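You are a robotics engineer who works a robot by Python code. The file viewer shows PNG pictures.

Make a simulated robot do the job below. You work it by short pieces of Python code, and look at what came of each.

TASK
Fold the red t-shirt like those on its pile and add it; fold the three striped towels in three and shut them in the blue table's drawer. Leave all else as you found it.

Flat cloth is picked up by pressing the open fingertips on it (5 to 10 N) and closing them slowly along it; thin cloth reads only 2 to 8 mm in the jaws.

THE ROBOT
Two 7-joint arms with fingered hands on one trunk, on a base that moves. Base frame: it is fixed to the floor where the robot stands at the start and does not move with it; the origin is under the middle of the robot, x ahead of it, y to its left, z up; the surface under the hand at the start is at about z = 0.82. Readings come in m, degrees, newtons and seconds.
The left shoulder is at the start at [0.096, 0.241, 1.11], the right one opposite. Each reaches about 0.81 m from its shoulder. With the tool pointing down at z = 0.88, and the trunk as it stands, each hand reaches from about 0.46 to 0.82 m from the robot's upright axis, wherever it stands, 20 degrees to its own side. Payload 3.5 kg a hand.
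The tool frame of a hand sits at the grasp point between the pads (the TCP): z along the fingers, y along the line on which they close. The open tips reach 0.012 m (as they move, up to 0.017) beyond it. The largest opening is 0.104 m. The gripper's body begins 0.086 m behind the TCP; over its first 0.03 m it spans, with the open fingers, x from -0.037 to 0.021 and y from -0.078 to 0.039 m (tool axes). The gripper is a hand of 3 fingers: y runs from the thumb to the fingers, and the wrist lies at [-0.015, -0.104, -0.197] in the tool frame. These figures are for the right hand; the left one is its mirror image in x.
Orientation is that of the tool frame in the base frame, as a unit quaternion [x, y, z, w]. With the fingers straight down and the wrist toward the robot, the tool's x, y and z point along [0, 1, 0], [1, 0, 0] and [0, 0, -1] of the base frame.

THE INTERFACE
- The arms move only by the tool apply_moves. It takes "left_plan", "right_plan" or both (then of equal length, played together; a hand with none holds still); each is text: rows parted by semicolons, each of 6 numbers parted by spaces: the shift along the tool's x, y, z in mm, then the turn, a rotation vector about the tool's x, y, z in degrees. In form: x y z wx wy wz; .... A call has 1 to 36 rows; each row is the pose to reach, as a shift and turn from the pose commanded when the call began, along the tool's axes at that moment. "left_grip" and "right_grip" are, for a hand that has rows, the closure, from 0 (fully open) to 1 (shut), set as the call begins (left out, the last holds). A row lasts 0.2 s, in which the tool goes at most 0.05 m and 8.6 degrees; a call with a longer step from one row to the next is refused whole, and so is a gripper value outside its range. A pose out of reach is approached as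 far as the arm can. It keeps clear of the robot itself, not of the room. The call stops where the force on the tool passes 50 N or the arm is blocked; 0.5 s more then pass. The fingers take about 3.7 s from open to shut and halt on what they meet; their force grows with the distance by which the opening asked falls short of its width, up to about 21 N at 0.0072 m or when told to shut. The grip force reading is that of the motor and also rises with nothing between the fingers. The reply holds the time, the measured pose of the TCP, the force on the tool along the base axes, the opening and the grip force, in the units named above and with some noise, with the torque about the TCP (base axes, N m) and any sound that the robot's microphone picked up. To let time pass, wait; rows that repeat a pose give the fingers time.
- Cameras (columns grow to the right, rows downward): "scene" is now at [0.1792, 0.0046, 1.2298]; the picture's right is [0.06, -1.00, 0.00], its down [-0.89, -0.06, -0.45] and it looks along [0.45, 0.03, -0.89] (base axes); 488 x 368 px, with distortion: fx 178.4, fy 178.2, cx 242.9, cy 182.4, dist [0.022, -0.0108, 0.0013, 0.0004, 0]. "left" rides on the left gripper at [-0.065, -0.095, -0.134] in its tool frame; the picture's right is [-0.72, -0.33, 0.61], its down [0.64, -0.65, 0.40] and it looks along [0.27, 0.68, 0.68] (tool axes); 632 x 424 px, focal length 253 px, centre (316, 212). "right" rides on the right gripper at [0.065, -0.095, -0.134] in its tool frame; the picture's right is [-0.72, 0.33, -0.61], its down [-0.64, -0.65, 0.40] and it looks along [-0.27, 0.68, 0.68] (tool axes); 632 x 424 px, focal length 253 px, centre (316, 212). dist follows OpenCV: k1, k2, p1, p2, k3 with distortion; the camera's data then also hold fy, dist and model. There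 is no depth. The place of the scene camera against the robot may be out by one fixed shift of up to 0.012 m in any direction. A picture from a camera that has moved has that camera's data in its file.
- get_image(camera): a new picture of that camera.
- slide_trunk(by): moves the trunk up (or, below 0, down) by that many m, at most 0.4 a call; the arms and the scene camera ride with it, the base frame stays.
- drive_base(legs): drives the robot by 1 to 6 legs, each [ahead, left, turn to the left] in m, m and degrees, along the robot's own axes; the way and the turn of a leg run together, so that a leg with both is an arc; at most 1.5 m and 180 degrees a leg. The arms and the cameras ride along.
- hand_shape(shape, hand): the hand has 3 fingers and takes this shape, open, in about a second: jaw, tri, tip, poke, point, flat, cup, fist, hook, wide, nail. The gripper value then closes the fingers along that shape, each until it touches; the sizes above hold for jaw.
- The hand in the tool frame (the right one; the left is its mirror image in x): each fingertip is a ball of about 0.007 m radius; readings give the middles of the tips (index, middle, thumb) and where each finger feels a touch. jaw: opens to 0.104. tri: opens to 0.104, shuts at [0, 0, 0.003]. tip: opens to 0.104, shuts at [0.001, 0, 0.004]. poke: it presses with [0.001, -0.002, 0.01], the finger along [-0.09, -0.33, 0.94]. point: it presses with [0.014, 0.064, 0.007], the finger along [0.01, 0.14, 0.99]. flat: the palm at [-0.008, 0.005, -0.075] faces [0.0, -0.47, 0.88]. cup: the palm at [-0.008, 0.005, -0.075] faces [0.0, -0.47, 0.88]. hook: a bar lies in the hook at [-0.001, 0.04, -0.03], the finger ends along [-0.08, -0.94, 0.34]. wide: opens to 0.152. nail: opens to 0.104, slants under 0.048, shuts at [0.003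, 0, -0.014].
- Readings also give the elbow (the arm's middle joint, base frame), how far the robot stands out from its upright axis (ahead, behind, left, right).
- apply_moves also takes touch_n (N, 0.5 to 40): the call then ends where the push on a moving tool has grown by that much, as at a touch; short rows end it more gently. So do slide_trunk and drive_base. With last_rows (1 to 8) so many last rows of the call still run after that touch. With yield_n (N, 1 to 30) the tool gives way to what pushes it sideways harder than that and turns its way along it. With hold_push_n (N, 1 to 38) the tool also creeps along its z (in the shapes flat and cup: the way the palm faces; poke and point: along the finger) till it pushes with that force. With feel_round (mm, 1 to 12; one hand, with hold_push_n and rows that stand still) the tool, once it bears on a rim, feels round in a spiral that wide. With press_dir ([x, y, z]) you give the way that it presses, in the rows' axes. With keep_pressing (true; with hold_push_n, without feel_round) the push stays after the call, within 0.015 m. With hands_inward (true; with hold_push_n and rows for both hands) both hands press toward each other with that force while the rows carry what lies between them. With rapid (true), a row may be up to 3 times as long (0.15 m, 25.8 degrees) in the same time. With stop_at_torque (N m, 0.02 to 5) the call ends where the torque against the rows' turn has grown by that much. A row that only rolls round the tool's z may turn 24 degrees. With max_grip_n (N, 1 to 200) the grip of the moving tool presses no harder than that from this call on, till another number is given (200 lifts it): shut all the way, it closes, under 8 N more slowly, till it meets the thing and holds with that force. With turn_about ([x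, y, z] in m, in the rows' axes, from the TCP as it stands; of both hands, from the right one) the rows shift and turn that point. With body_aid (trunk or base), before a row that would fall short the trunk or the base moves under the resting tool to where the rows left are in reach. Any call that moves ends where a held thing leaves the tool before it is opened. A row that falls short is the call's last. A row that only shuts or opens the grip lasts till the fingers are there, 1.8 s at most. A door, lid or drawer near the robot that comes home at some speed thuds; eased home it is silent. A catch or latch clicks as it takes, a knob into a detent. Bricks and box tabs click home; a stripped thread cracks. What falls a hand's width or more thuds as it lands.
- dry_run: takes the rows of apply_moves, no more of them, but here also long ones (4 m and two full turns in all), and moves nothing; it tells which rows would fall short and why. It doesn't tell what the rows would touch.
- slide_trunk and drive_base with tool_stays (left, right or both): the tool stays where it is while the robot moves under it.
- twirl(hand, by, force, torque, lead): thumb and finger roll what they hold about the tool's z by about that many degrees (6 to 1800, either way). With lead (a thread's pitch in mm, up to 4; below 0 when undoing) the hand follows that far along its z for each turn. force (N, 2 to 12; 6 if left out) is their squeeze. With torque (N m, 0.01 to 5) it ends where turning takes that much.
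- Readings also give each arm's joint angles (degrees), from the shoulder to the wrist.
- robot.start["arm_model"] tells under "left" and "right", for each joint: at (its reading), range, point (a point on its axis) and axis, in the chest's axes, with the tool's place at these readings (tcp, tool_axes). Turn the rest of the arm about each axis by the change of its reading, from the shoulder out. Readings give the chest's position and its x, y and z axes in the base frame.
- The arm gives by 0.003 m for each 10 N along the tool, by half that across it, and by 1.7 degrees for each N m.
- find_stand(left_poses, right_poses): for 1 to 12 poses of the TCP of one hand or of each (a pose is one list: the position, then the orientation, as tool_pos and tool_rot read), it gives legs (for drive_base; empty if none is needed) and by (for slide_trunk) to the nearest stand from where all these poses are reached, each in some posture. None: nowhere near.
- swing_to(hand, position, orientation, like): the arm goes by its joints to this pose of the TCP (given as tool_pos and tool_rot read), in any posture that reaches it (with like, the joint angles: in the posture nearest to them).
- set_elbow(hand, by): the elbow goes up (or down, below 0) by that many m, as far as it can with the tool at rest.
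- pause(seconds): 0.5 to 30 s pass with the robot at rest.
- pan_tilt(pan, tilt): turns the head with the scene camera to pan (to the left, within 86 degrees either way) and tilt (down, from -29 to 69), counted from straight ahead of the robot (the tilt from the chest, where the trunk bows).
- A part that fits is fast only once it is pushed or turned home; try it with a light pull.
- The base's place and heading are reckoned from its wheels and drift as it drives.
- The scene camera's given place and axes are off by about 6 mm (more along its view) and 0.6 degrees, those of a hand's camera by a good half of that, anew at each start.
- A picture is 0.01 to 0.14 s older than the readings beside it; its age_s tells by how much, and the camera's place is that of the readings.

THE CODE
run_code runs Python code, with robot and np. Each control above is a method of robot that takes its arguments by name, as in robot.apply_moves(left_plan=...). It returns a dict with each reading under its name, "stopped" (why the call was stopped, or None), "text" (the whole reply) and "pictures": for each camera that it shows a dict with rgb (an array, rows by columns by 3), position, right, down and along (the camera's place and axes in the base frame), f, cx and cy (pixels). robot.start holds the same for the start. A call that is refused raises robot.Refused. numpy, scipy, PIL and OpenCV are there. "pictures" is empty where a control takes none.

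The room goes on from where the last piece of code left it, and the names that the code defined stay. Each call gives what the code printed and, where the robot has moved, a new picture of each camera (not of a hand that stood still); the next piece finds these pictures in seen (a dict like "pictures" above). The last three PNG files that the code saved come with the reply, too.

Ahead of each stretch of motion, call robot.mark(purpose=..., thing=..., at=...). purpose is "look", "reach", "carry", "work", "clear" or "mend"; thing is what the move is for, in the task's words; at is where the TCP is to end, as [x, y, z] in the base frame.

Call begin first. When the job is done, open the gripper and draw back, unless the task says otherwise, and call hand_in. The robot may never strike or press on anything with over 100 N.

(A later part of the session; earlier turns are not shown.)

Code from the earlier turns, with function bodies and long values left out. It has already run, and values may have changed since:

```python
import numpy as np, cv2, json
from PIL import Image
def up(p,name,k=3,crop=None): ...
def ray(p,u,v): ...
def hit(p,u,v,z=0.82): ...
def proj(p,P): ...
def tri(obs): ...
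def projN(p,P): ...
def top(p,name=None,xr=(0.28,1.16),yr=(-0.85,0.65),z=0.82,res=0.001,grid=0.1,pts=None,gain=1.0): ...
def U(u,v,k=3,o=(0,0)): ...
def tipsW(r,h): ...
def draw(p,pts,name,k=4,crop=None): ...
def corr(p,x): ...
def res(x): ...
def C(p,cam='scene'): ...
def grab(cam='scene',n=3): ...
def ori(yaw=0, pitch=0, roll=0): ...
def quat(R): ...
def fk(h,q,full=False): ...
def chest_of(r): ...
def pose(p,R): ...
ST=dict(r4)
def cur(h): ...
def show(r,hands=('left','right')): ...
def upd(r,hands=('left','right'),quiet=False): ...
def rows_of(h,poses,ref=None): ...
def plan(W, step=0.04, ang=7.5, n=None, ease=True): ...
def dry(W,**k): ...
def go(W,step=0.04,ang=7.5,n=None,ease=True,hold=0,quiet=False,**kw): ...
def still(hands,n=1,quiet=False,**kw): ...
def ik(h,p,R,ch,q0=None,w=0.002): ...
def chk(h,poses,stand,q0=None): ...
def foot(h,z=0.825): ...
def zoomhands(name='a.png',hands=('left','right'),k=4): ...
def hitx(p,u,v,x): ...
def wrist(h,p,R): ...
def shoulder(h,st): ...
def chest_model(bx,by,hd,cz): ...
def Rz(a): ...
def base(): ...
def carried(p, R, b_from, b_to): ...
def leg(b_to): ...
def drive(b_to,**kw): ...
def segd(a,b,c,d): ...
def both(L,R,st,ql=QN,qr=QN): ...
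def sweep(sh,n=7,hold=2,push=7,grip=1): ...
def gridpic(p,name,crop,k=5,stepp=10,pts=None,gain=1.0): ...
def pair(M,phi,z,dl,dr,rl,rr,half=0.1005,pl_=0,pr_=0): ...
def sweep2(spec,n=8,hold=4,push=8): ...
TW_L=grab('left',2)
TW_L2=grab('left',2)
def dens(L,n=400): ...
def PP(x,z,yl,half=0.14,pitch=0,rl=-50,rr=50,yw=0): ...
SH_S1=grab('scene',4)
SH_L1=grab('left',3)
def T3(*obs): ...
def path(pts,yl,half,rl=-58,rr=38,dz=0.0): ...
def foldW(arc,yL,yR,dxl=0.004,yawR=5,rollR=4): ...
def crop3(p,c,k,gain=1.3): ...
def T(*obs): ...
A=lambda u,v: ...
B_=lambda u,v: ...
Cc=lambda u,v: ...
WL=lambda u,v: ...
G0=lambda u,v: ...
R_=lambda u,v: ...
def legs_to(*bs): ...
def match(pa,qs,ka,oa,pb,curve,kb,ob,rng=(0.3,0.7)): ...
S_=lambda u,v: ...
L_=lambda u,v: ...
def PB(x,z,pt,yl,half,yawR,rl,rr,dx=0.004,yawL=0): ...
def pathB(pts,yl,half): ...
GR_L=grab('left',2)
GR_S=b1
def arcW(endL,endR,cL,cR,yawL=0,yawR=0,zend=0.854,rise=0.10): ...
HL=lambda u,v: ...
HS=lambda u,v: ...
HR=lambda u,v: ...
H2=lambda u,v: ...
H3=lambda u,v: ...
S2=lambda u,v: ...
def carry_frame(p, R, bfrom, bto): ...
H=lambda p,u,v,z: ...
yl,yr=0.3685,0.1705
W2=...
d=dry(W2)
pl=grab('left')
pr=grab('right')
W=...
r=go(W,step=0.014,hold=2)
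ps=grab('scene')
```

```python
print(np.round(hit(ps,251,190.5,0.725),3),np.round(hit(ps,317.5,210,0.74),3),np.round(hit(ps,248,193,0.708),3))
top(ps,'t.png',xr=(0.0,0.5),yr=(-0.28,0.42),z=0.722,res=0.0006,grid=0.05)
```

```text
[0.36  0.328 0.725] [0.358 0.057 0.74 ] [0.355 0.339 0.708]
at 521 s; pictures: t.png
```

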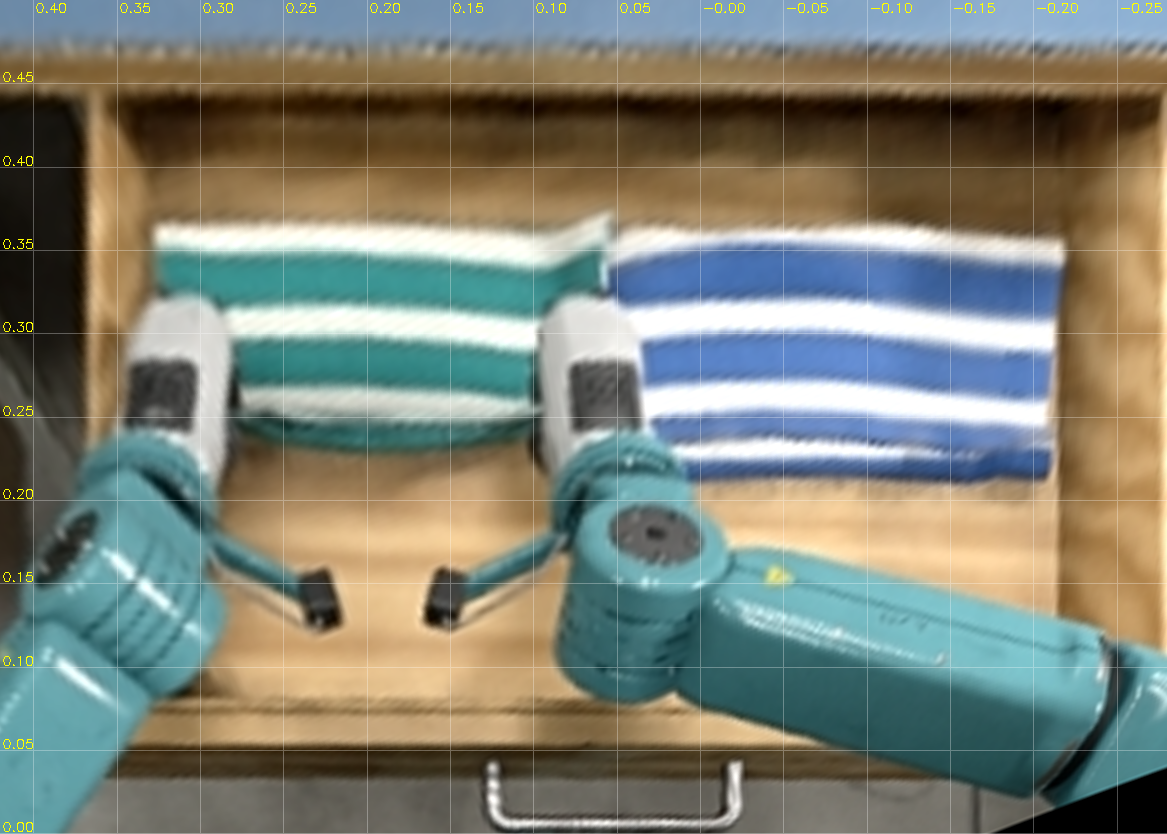

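```python
W={h:[((0.247,y-0.0745,0.726),ori(0,22,0))] for h,y in (('left',yl),('right',yr))}
r=go(W,step=0.005)
robot.mark(purpose='clear',thing='teal striped towel',at=[0.225,0.285,0.84])
W={h:[((0.241,y-0.0745,0.728),ori(0,22,0))] for h,y in (('left',yl),('right',yr))}
r=go(W,n=4,ease=False,left_grip=0.76,right_grip=0.76)
W={h:[((0.221,y-0.075,0.733),ori(0,20,0)),((0.208,y-0.078,0.755),ori(0,17,0)),((0.215,y-0.085,0.85),ori(0,14,0))] for h,y in (('left',yl),('right',yr))}
r=go(W,step=0.016)
ps=grab('scene');gridpic(ps,'s.png',(170,120,420,340),k=5)
```

```text
t=521.4 stopped: None base [-0.2433, 0.1352, 4.9] chest [-0.1928, 0.137, 1.1989]
  left [0.2466, 0.2933, 0.726] z [ 0.37 -0.   -0.93] y [ 0.93 -0.    0.37] F [0.5, -1.4, 0.9] w 0.0 gf 21.2 q [11.6, 18.2, -39.0, 96.8, -27.2, -43.9, 54.2] elb [-0.157, 0.459, 0.906]
  right [0.2468, 0.096, 0.7258] z [ 0.37  0.   -0.93] y [ 0.93 -0.    0.37] F [-1.0, 0.0, 1.2] w 0.0 gf 21.7 q [31.9, 21.3, -73.3, 93.8, -30.1, -70.6, 88.2] elb [-0.02, -0.174, 0.934]
   ["left joints allow a turn about the tool's z of: [90.0, -30.0]", "right joints allow a turn about the tool's z of: [80.0, -110.0]", 'stops so far: 1']
t=522.5 stopped: None base [-0.2433, 0.1352, 4.9] chest [-0.1929, 0.137, 1.1989]
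  left [0.2414, 0.2943, 0.7276] z [ 0.38  0.01 -0.93] y [0.93 0.   0.38] F [0.7, -1.3, 0.8] w 0.0259 gf 0.1 q [10.3, 18.2, -38.6, 98.0, -28.8, -44.3, 54.7] elb [-0.163, 0.458, 0.905]
  right [0.2406, 0.096, 0.7281] z [ 0.37 -0.   -0.93] y [0.93 0.   0.37] F [-0.8, 1.1, 0.3] w 0.0262 gf 0.2 q [31.3, 21.4, -73.5, 95.1, -30.8, -71.8, 87.7] elb [-0.023, -0.175, 0.933]
   ["left joints allow a turn about the tool's z of: [90.0, -30.0]", "right joints allow a turn about the tool's z of: [80.0, -110.0]", 'stops so far: 1']
t=525.0 stopped: None base [-0.2433, 0.1352, 4.9] chest [-0.1929, 0.1371, 1.1988]
  left [0.2146, 0.2836, 0.8501] z [ 0.25  0.   -0.97] y [ 0.97 -0.    0.25] F [0.3, -0.6, 0.0] w 0.0257 gf 0.0 q [17.2, 20.4, -38.1, 123.8, -9.2, -77.2, 39.6] elb [-0.13, 0.472, 0.915]
  right [0.2144, 0.0861, 0.8499] z [ 0.25  0.   -0.97] y [0.97 0.   0.25] F [-0.5, 0.6, 0.4] w 0.0259 gf 0.1 q [36.9, 25.9, -66.1, 122.3, -11.6, -93.4, 71.1] elb [0.003, -0.197, 0.955]
   ["left joints allow a turn about the tool's z of: [260.0, -50.0]", "right joints allow a turn about the tool's z of: [50.0, -280.0]", 'stops so far: 1']
at 525 s; pictures: scene, right, left, s.png
```

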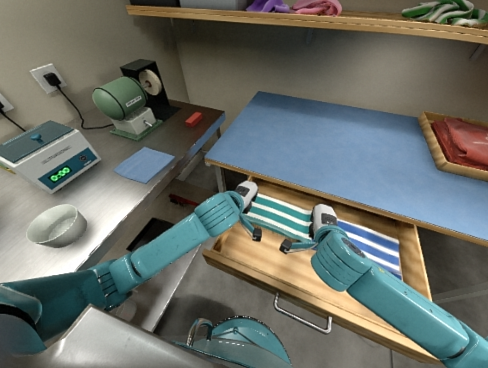

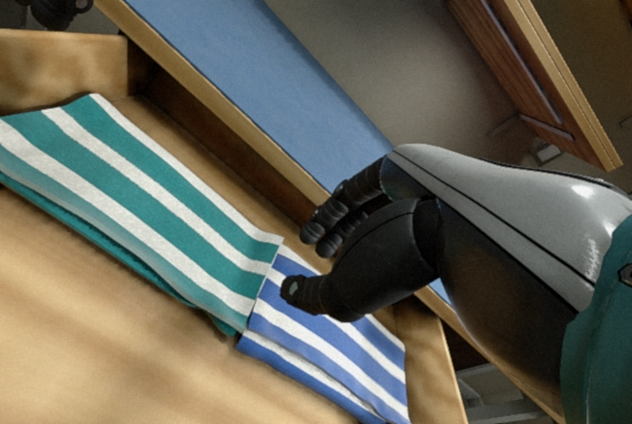

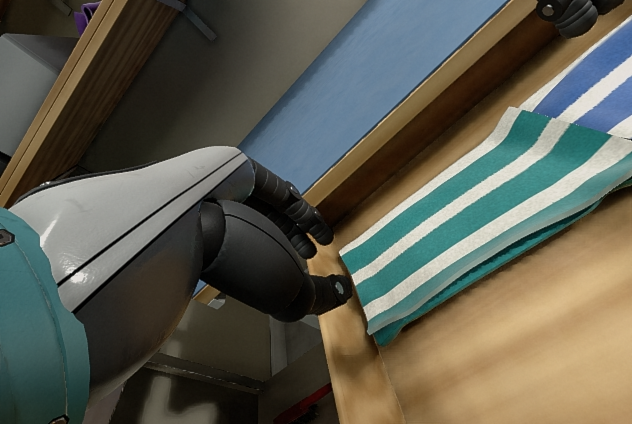

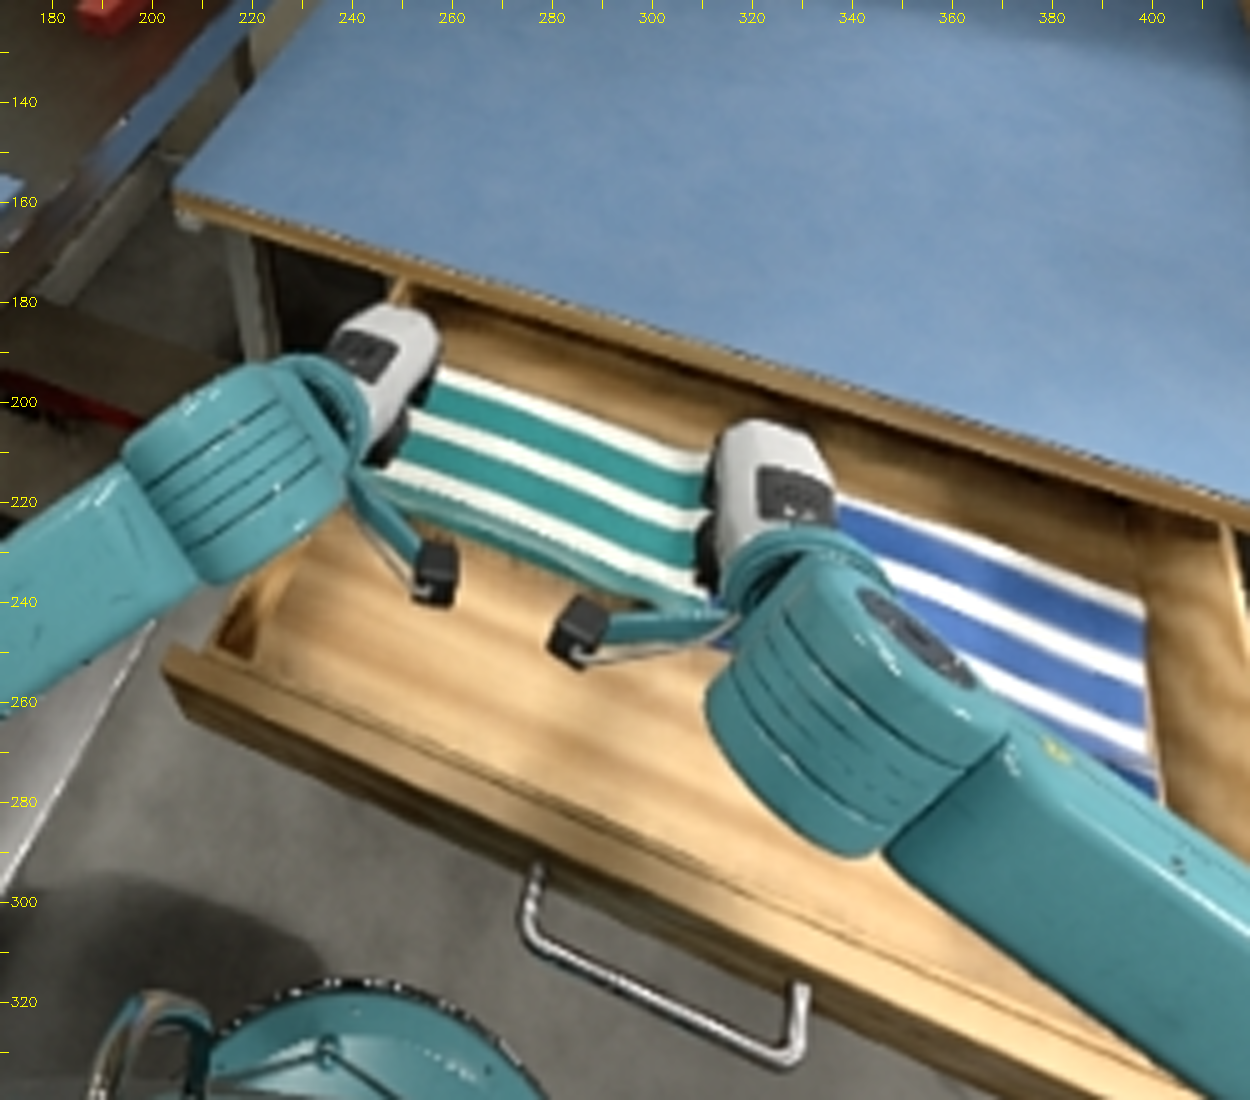

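```python
pl=grab('left');pr=grab('right')
DR_L,DR_R,DR_S=pl,pr,ps
gridpic(pl,'l.png',(320,90,632,370),k=4,gain=1.3,stepp=20);gridpic(pr,'r.png',(0,80,320,370),k=4,gain=1.3,stepp=20)
top(pl,'t.png',xr=(0.17,0.42),yr=(-0.02,0.38),z=0.722,res=0.0004,grid=0.05,gain=1.2)
```

```text
at 525 s; pictures: l.png, r.png, t.png
```

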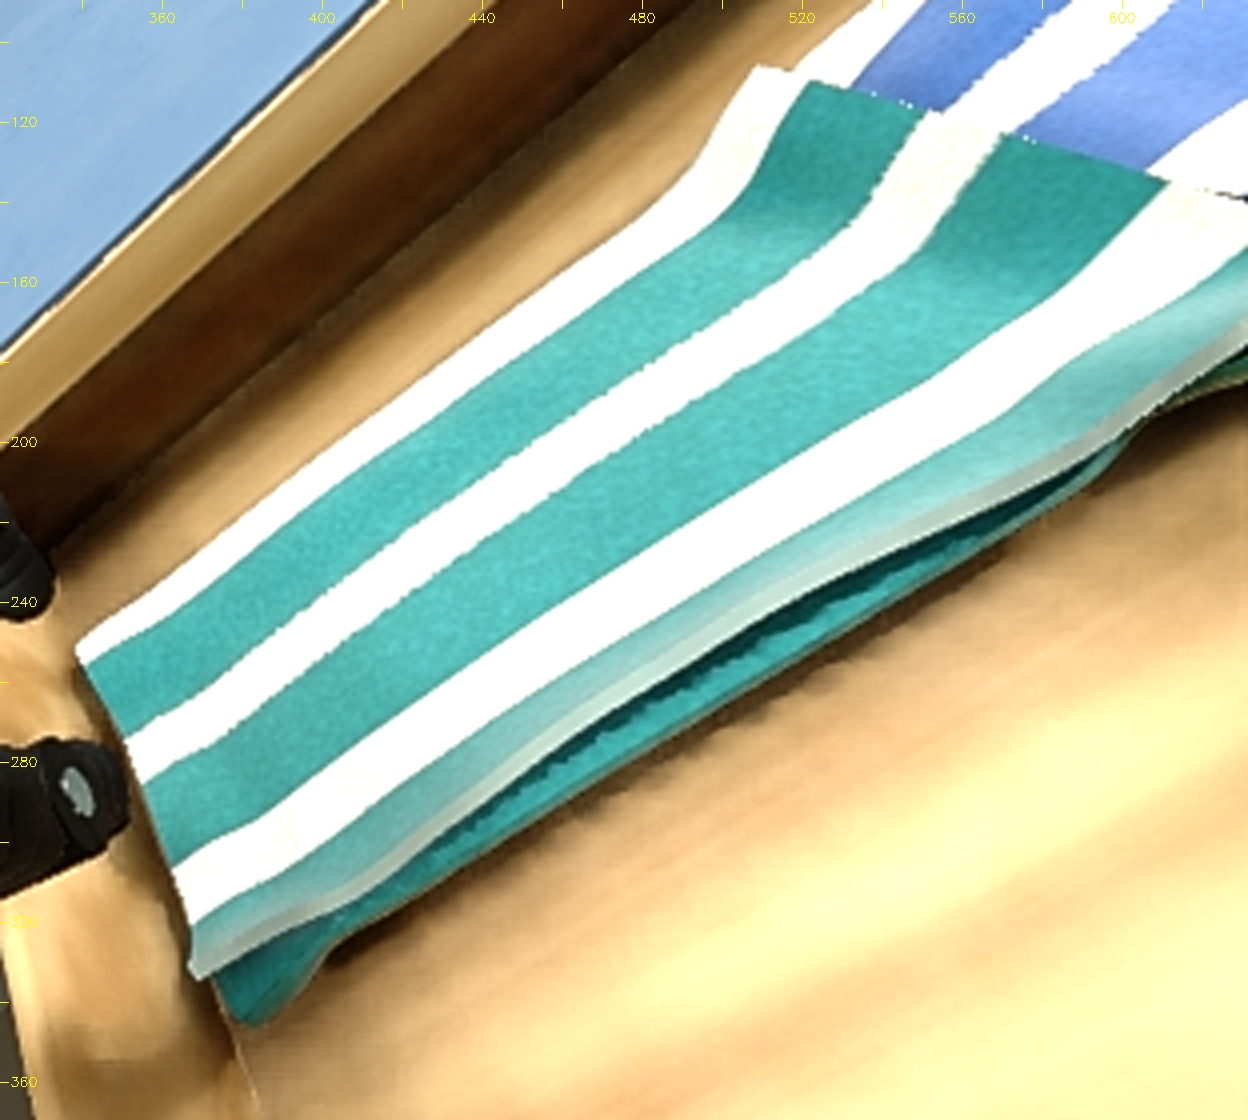

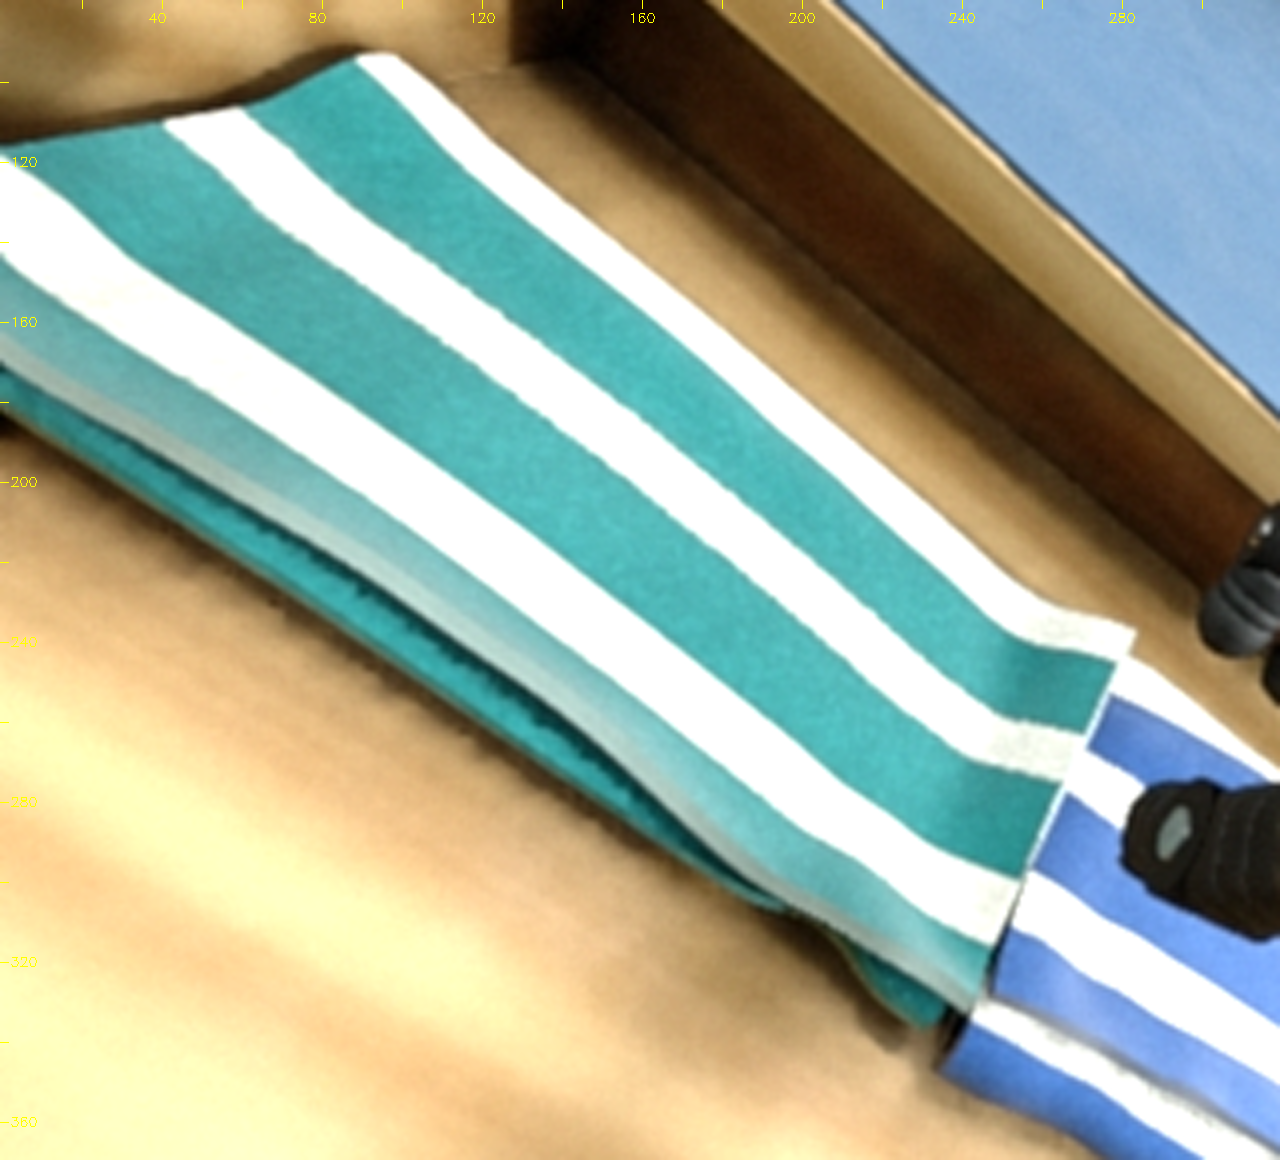

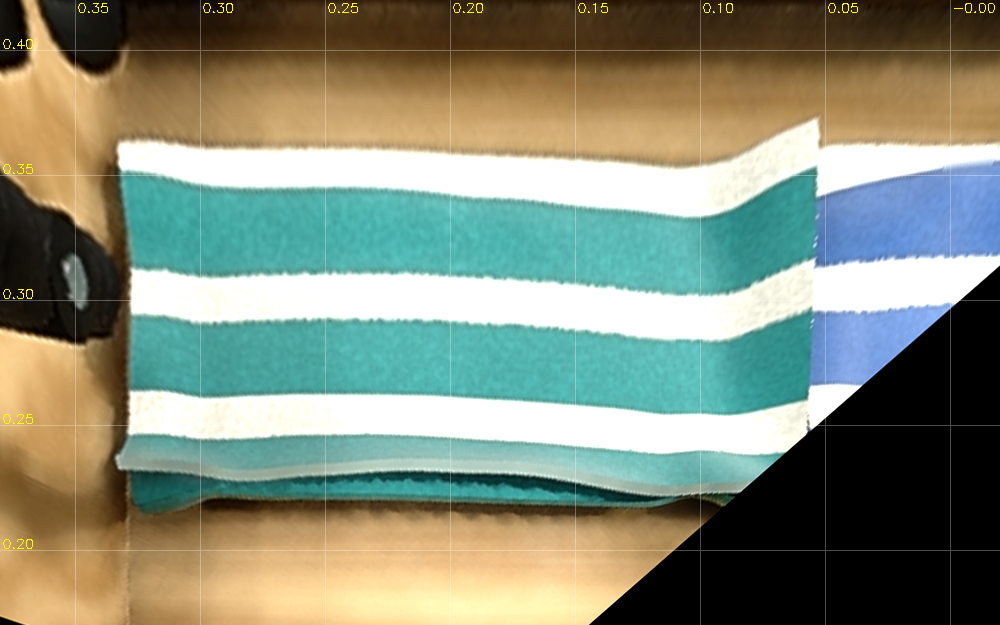

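```python
print('front top',[np.round(hit(ps,u,v,0.795),3) for u,v in [(204,249),(202.5,254),(300,297)]])
Wr=[((0.13,-0.02,0.865),ori(3,24,0)),((0.02,-0.105,0.845),ori(5,36,0)),((0.008,-0.11,0.768),ori(5,42,0))]
Wl=[((0.225,0.283,0.89),None),((0.24,0.28,0.94),None),((0.25,0.28,0.97),ori(0,25,0))]
d=dry({'right':Wr,'left':Wl})
q=chk('right',Wr+[((0.10,-0.11,0.765),ori(4,46,0)),((0.25,-0.11,0.76),ori(2,54,0)),((0.372,-0.11,0.755),ori(0,58,0))],(-0.243,0.135,4.9,1.199),ST['right_joint angles'])
d=dry({'right':Wr+[((0.10,-0.11,0.765),ori(4,46,0)),((0.25,-0.11,0.76),ori(2,54,0)),((0.372,-0.11,0.755),ori(0,58,0))]})
up(DR_S,'s.png',3)
```

```text
front top [array([0.052, 0.363, 0.795]), array([0.038, 0.359, 0.795]), array([0.04 , 0.076, 0.795])]
10 rows; right hand would fall short: row 4, 5, 6, 7, 8 (row 4: joint 4 at its end (1 is at the shoulder); short by 0.016 m and 1.0 degrees; another posture of the arm reaches the last pose; with body_aid the robot looks for a place from which the rows are in reach)
left fingertips at the last pose, as now bent (base frame): [[0.27, 0.274, 0.975], [0.27, 0.291, 0.975], [0.233, 0.28, 0.959]]
right fingertips at the last pose, as now bent (base frame): [[0.025, -0.103, 0.779], [0.026, -0.12, 0.78], [-0.006, -0.112, 0.753]]
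right [ 0.13  -0.02   0.865] err 13.8 [ 19  52 -72 142 -37 -85  83] elb [-0.09 -0.31  1.  ] wr [-0.04 -0.04  0.99]
right [ 0.02  -0.105  0.845] err 0.0 [  1  73 -90 139 -80 -86 113] elb [-0.14 -0.38  1.08] wr [-0.18 -0.14  0.94]
right [ 0.008 -0.11   0.768] err 0.0 [  0  61 -91 116 -88 -89 125] elb [-0.15 -0.35  1.03] wr [-0.2  -0.14  0.84]
right [ 0.1   -0.11   0.765] err 0.0 [ 10  60 -85 112 -81 -81 127] elb [-0.12 -0.34  1.02] wr [-0.11 -0.14  0.83]
right [ 0.25 -0.11  0.76] err 0.0 [ 24  50 -79  92 -77 -70 134] elb [-0.07 -0.3   0.99] wr [ 0.03 -0.13  0.79]
right [ 0.372 -0.11   0.755] err 0.0 [ 37  36 -77  64 -78 -61 145] elb [-0.01 -0.24  0.97] wr [ 0.15 -0.13  0.77]
20 rows; right hand would fall short: row 4, 5, 6, 7, 8 (row 4: joint 4 at its end (1 is at the shoulder); short by 0.011 m and 1.0 degrees; another posture of the arm reaches the last pose; with body_aid the robot looks for a place from which the rows are in reach)
right fingertips at the last pose, as now bent (base frame): [[0.386, -0.106, 0.77], [0.386, -0.123, 0.77], [0.363, -0.112, 0.736]]
at 525 s; pictures: scene, s.png
```

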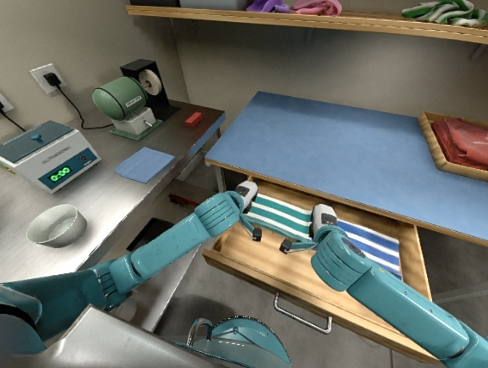

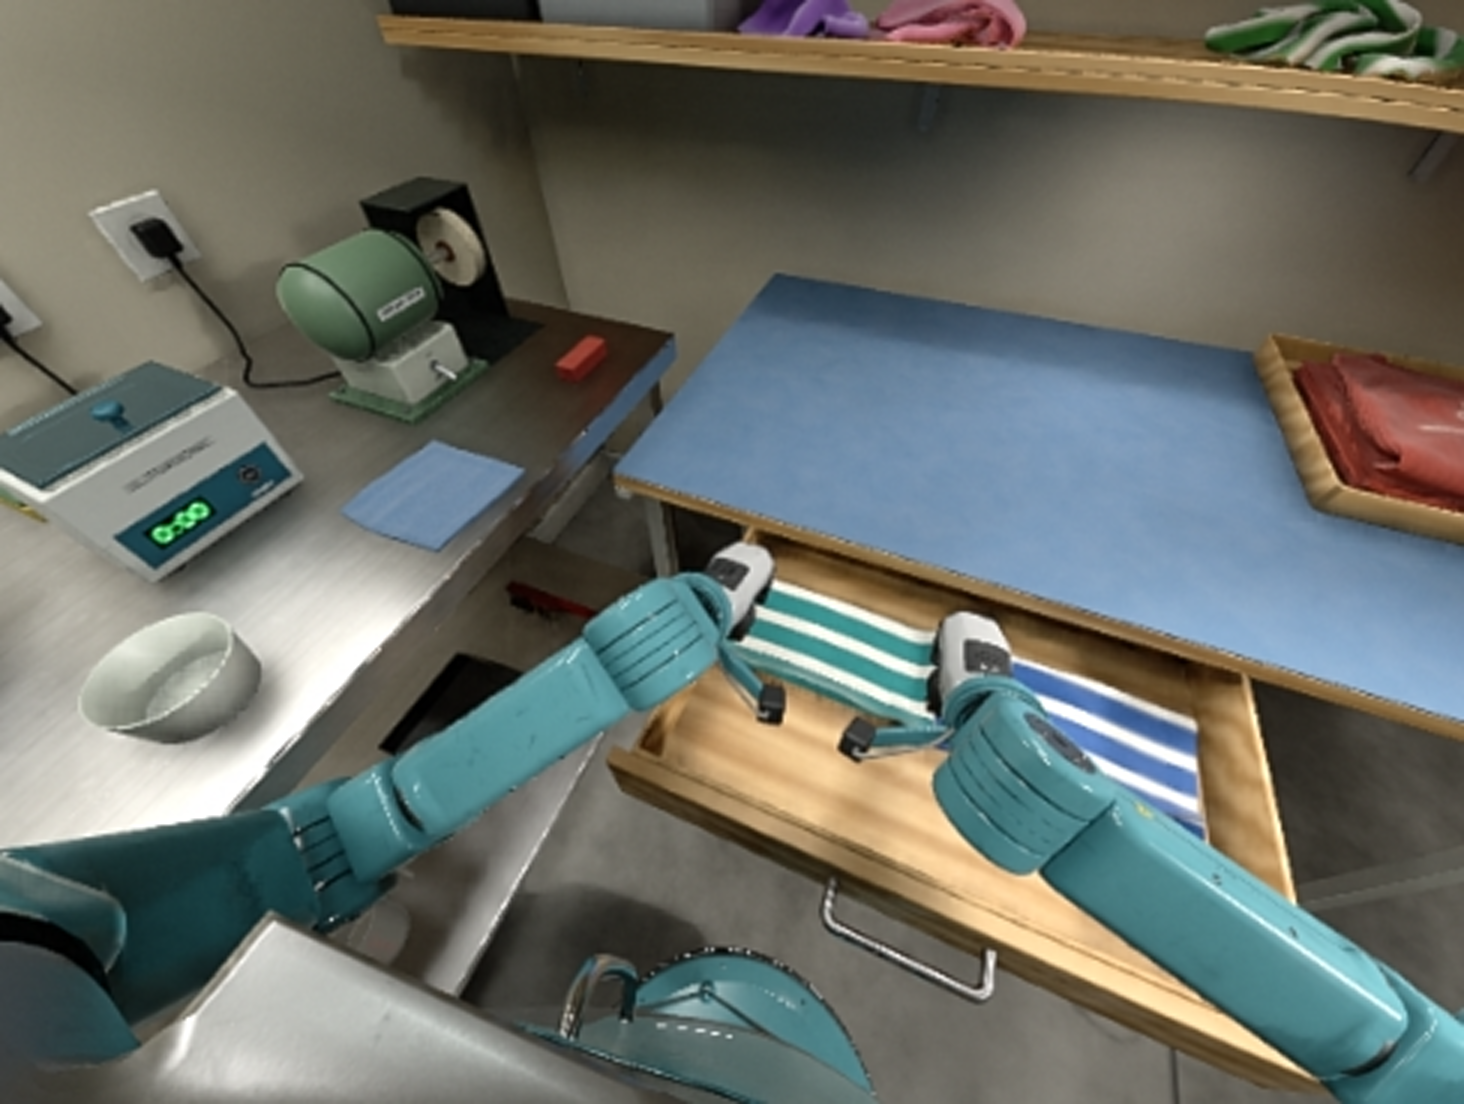

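```python
Wr=[((0.16,-0.02,0.832),ori(3,31,0)),((0.06,-0.125,0.828),ori(5,43,0)),((0.012,-0.135,0.812),ori(5,45,0)),((0.006,-0.135,0.765),ori(5,45,0))]
Wl=[((0.225,0.283,0.89),None),((0.24,0.28,0.93),None),((0.245,0.28,0.95),ori(0,20,0)),((0.25,0.28,0.965),ori(0,25,0))]
d=dry({'right':Wr,'left':Wl})
if 'every row is in reach' in d['text']:
    robot.mark(purpose='reach',thing="blue table's drawer",at=[0.02,-0.135,0.765])
    r=go({'right':Wr,'left':Wl},step=0.035,right_grip=0.97)
    print(tipsW(ST,'right'))
```

```text
11 rows; every row is in reach
left fingertips at the last pose, as now bent (base frame): [[0.27, 0.274, 0.97], [0.27, 0.291, 0.97], [0.233, 0.28, 0.954]]
right fingertips at the last pose, as now bent (base frame): [[0.022, -0.128, 0.777], [0.023, -0.145, 0.778], [-0.007, -0.137, 0.749]]
t=527.8 stopped: None base [-0.2433, 0.1352, 4.9] chest [-0.1928, 0.1371, 1.1989]
  right [0.0056, -0.1351, 0.7663] z [ 0.7   0.06 -0.71] y [0.71 0.06 0.71] F [-1.8, 1.9, 2.3] w 0.0027 gf 0.0 q [-2.9, 62.5, -88.0, 111.6, -91.3, -89.6, 130.6] elb [-0.162, -0.357, 1.034]
  left [0.2503, 0.2807, 0.9654] z [ 0.42 -0.   -0.91] y [0.91 0.   0.42] F [0.2, -0.8, 0.9] w 0.0257 gf 0.0 q [28.3, 17.5, -36.6, 130.9, -9.0, -85.6, 36.7] elb [-0.075, 0.463, 0.93]
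   ["left joints allow a turn about the tool's z of: [270.0, -60.0]", "right joints allow a turn about the tool's z of: [180.0, -100.0]", 'stops so far: 1']
[[ 0.0135 -0.128   0.7695]
 [ 0.0159 -0.1454  0.7698]
 [ 0.0001 -0.1355  0.7571]]
at 528 s; pictures: scene, right, left
```

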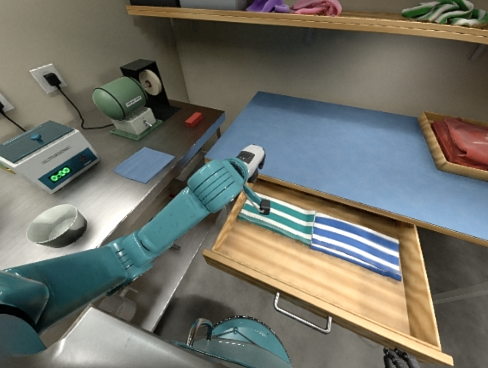

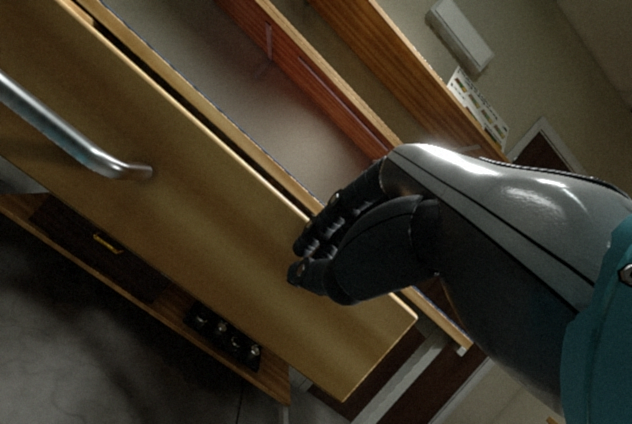

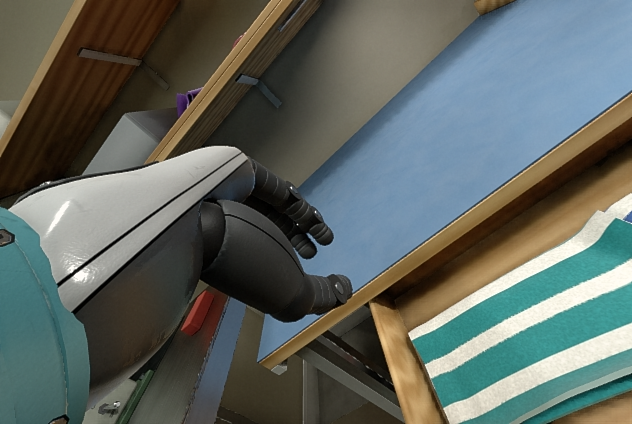

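```python
robot.mark(purpose='work',thing="blue table's drawer",at=[0.368,-0.125,0.755])
xs=[0.015,0.024,0.036,0.054,0.078,0.106,0.136,0.166,0.196,0.226,0.256,0.284,0.308,0.327,0.340,0.347]
poses=[(np.array([x,-0.135+0.02*(x/0.35),0.765-0.012*x/0.35]),ori(5-5*x/0.35,45+13*x/0.35,0)) for x in xs]
r=upd(robot.apply_moves(right_plan=rows_of('right',poses)),['right'])
print(tipsW(ST,'right'))
```

```text
t=531.5 stopped: None base [-0.2433, 0.1352, 4.9] chest [-0.1941, 0.1367, 1.199]
  right [0.3423, -0.1182, 0.7534] z [ 0.85 -0.01 -0.53] y [ 0.53 -0.    0.85] F [-14.6, -1.6, 2.5] w 0.0035 gf 0.1 q [31.0, 38.2, -73.7, 69.6, -80.6, -62.4, 142.6] elb [-0.032, -0.257, 0.966]
   ['right_touch: [[0.0048, 0.0096, 0.0116], [-0.0105, 0.0277, 0.0009], -]', "right joints allow a turn about the tool's z of: [210.0, -290.0]", 'stops so far: 1']
[[ 0.3507 -0.1124  0.7597]
 [ 0.3506 -0.1295  0.7589]
 [ 0.339  -0.1181  0.7432]]
at 531 s; pictures: scene, right
```

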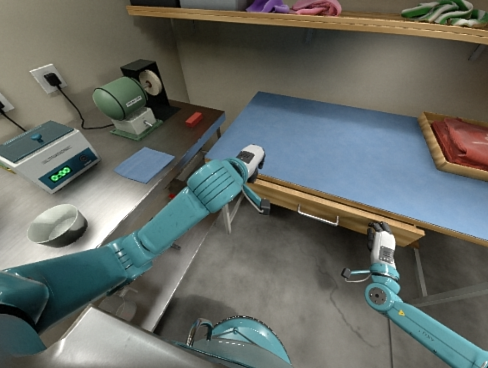

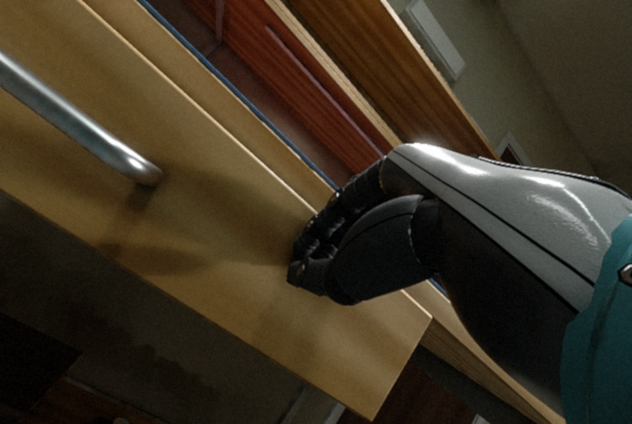

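```python
p0,Rr=cur('right')
poses=[(p0+np.array([0.005*(i+1),0,0]),Rr) for i in range(8)]
r=upd(robot.apply_moves(right_plan=rows_of('right',poses),touch_n=7),['right'])
print(tipsW(ST,'right'));print(r['text'][-400:])
```

```text
t=533.5 stopped: stopped in row 8 (right hand): the force on the tool changed by as much as was asked; the commanded pose now lies on the row's line, as far along as the tool got base [-0.2432, 0.1352, 4.9] chest [-0.1933, 0.1371, 1.1989]
  right [0.37, -0.1164, 0.7522] z [ 0.85 -0.   -0.53] y [ 0.53 -0.    0.85] F [-9.1, 2.4, 1.4] w 0.0032 gf 0.1 q [34.1, 34.9, -73.4, 62.8, -81.7, -59.5, 145.5] elb [-0.017, -0.24, 0.964]
   ['right_touch: [[0.0022, 0.0099, 0.0122], [-0.0068, 0.0164, 0.0088], -]', "right joints allow a turn about the tool's z of: [310.0, -140.0]", 'heard: thud', 'stops so far: 1', "stopped in row 8 (right hand): the force on the tool changed by as much as was asked; the commanded pose now lies on the row's line, as far along as the tool got"]
[[ 0.3784 -0.1105  0.7585]
 [ 0.3787 -0.1275  0.7587]
 [ 0.3668 -0.1163  0.742 ]]
0.1352, 4.9]
stands out: [0.61, 0.24, 0.38, 0.46]
chest position: [-0.1933, 0.1371, 1.1989]
chest axes: [[0.9878, 0.0812, -0.1327], [-0.0819, 0.9966, 0.0], [0.1322, 0.0109, 0.9912]]
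head pan, tilt: [17.9, 49.9]
heard: thud
stops so far: 1
stopped in row 8 (right hand): the force on the tool changed by as much as was asked; the commanded pose now lies on the row's line, as far along as the tool got
at 533 s; pictures: scene, right
```

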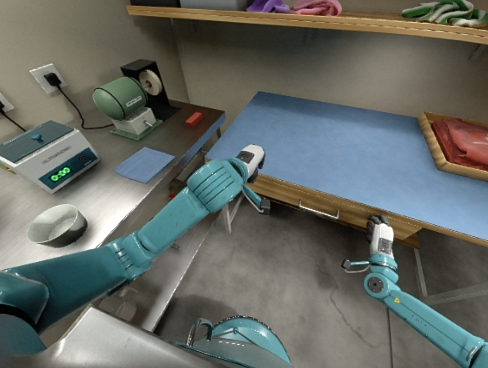

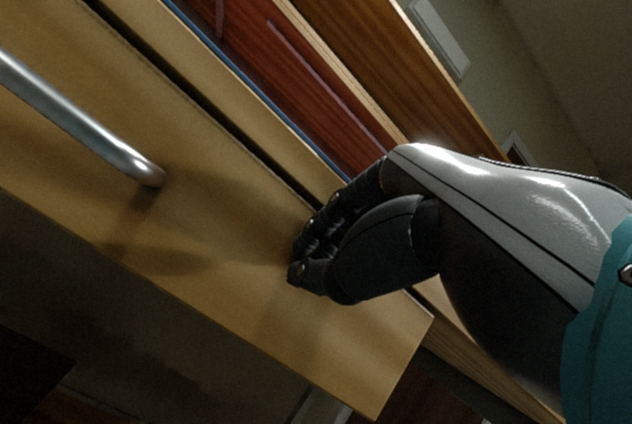

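```python
for n_ in ['GR_L','GR_S','TW_L','TW_L2','SH_S1','SH_S2','SH_L1']:
    p=globals()[n_];print(n_,np.round(p['position'],3),np.round(p['along'],2),np.asarray(p['rgb']).shape,np.round(proj(p,(0.95,-0.16,1.24))))
def cropat(p,P,w,h,k,gain=1.0):
    u,v=proj(p,P);H_,W_=np.asarray(p['rgb']).shape[:2]
    u0=int(np.clip(u-w/2,0,W_-w));v0=int(np.clip(v-h/2,0,H_-h))
    return gridpic(p,None,(u0,v0,u0+w,v0+h),k=k,gain=gain),(u0,v0)
a,o=cropat(GR_L,(0.95,-0.16,1.24),300,220,5,1.3);Image.fromarray(a).save('a.png');print(o)
a,o=cropat(GR_S,(0.95,-0.16,1.24),150,90,8,1.2);Image.fromarray(a).save('b.png');print(o)
a,o=cropat(TW_L,(0.95,-0.16,1.24),240,180,5,1.3);Image.fromarray(a).save('c.png');print(o)
```

```text
GR_L [0.586 0.094 1.399] [ 0.83 -0.26 -0.49] (424, 632, 3) [389. 168.]
GR_S [ 0.216 -0.039  1.415] [ 0.74 -0.07 -0.67] (368, 488, 3) [257.  84.]
TW_L [ 0.596 -0.268  1.336] [ 0.69  0.26 -0.68] (424, 632, 3) [349.  80.]
TW_L2 [ 0.621 -0.455  1.286] [ 0.63  0.37 -0.68] (424, 632, 3) [273.  19.]
SH_S1 [0.169 0.343 1.573] [ 0.85  0.25 -0.47] (368, 488, 3) [426. 183.]
SH_S2 [0.173 0.188 1.402] [ 0.63  0.09 -0.77] (368, 488, 3) [382.  44.]
SH_L1 [0.336 0.632 1.605] [ 0.78 -0.43 -0.45] (424, 632, 3) [421. 220.]
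(239, 58)
(181, 39)
(228, 0)
at 533 s; pictures: a.png, b.png, c.png
```

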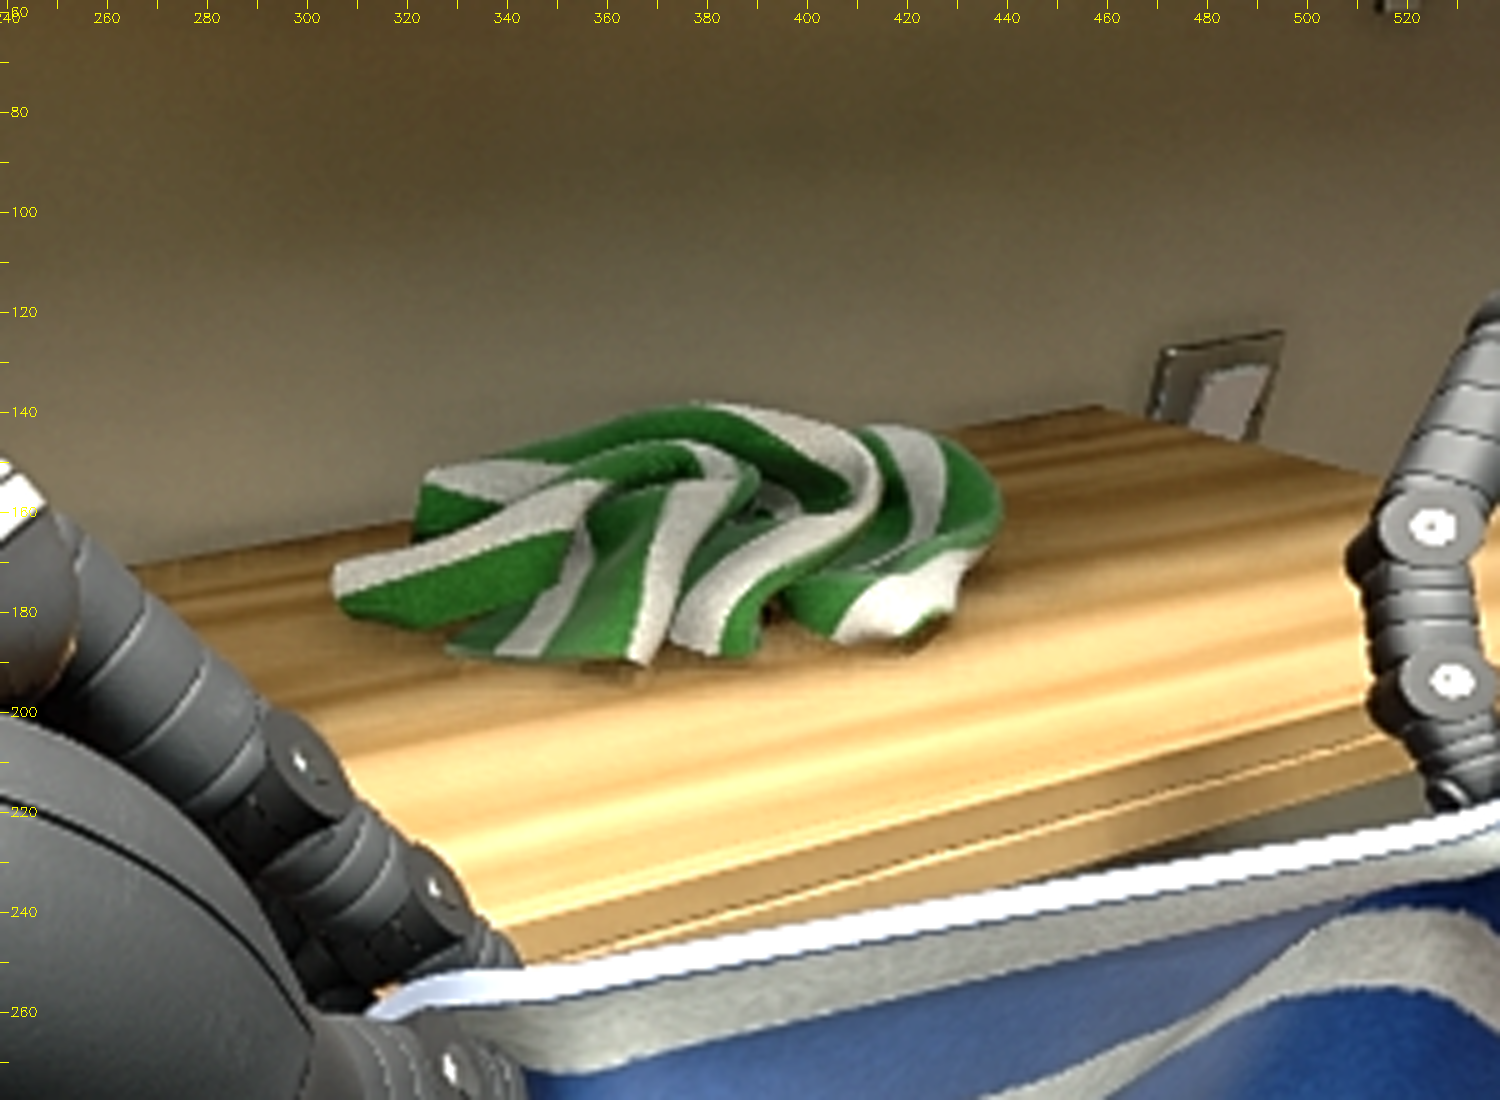

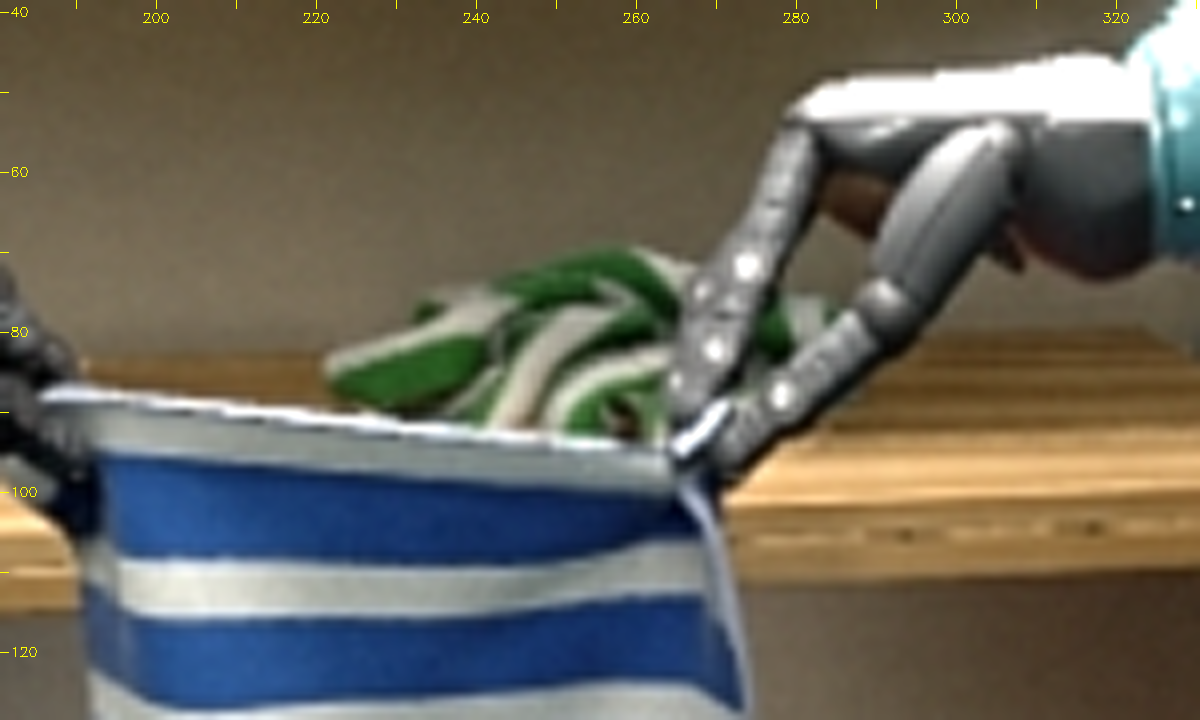

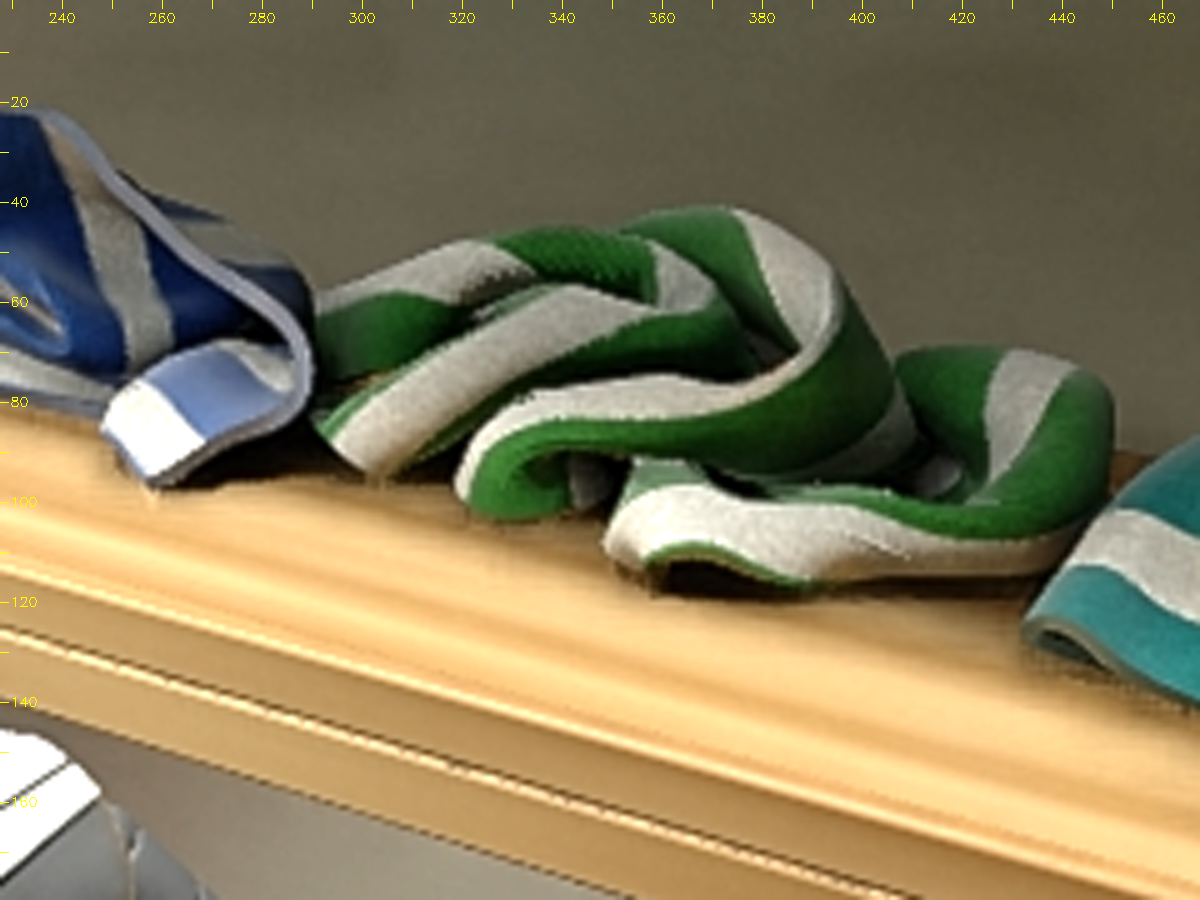

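```python
a,o=cropat(SH_L1,(0.95,-0.16,1.24),120,90,10,1.3);Image.fromarray(a).save('a.png');print(o)
a,o=cropat(SH_S1,(0.95,-0.16,1.24),110,80,10,1.2);Image.fromarray(a).save('b.png');print(o)
a,o=cropat(TW_L2,(0.95,-0.16,1.24),200,100,6,1.3);Image.fromarray(a).save('c.png');print(o)
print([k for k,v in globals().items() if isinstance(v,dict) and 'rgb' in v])
```

```text
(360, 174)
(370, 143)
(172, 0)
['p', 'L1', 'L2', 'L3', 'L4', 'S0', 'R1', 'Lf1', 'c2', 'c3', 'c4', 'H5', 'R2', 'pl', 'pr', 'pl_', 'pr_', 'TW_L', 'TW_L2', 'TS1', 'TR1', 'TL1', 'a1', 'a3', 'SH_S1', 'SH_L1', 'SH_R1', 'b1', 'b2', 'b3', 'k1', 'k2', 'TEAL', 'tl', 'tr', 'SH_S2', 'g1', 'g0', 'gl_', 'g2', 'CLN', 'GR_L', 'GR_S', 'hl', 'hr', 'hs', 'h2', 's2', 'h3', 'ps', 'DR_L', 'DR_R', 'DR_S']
at 533 s; pictures: a.png, b.png, c.png
```

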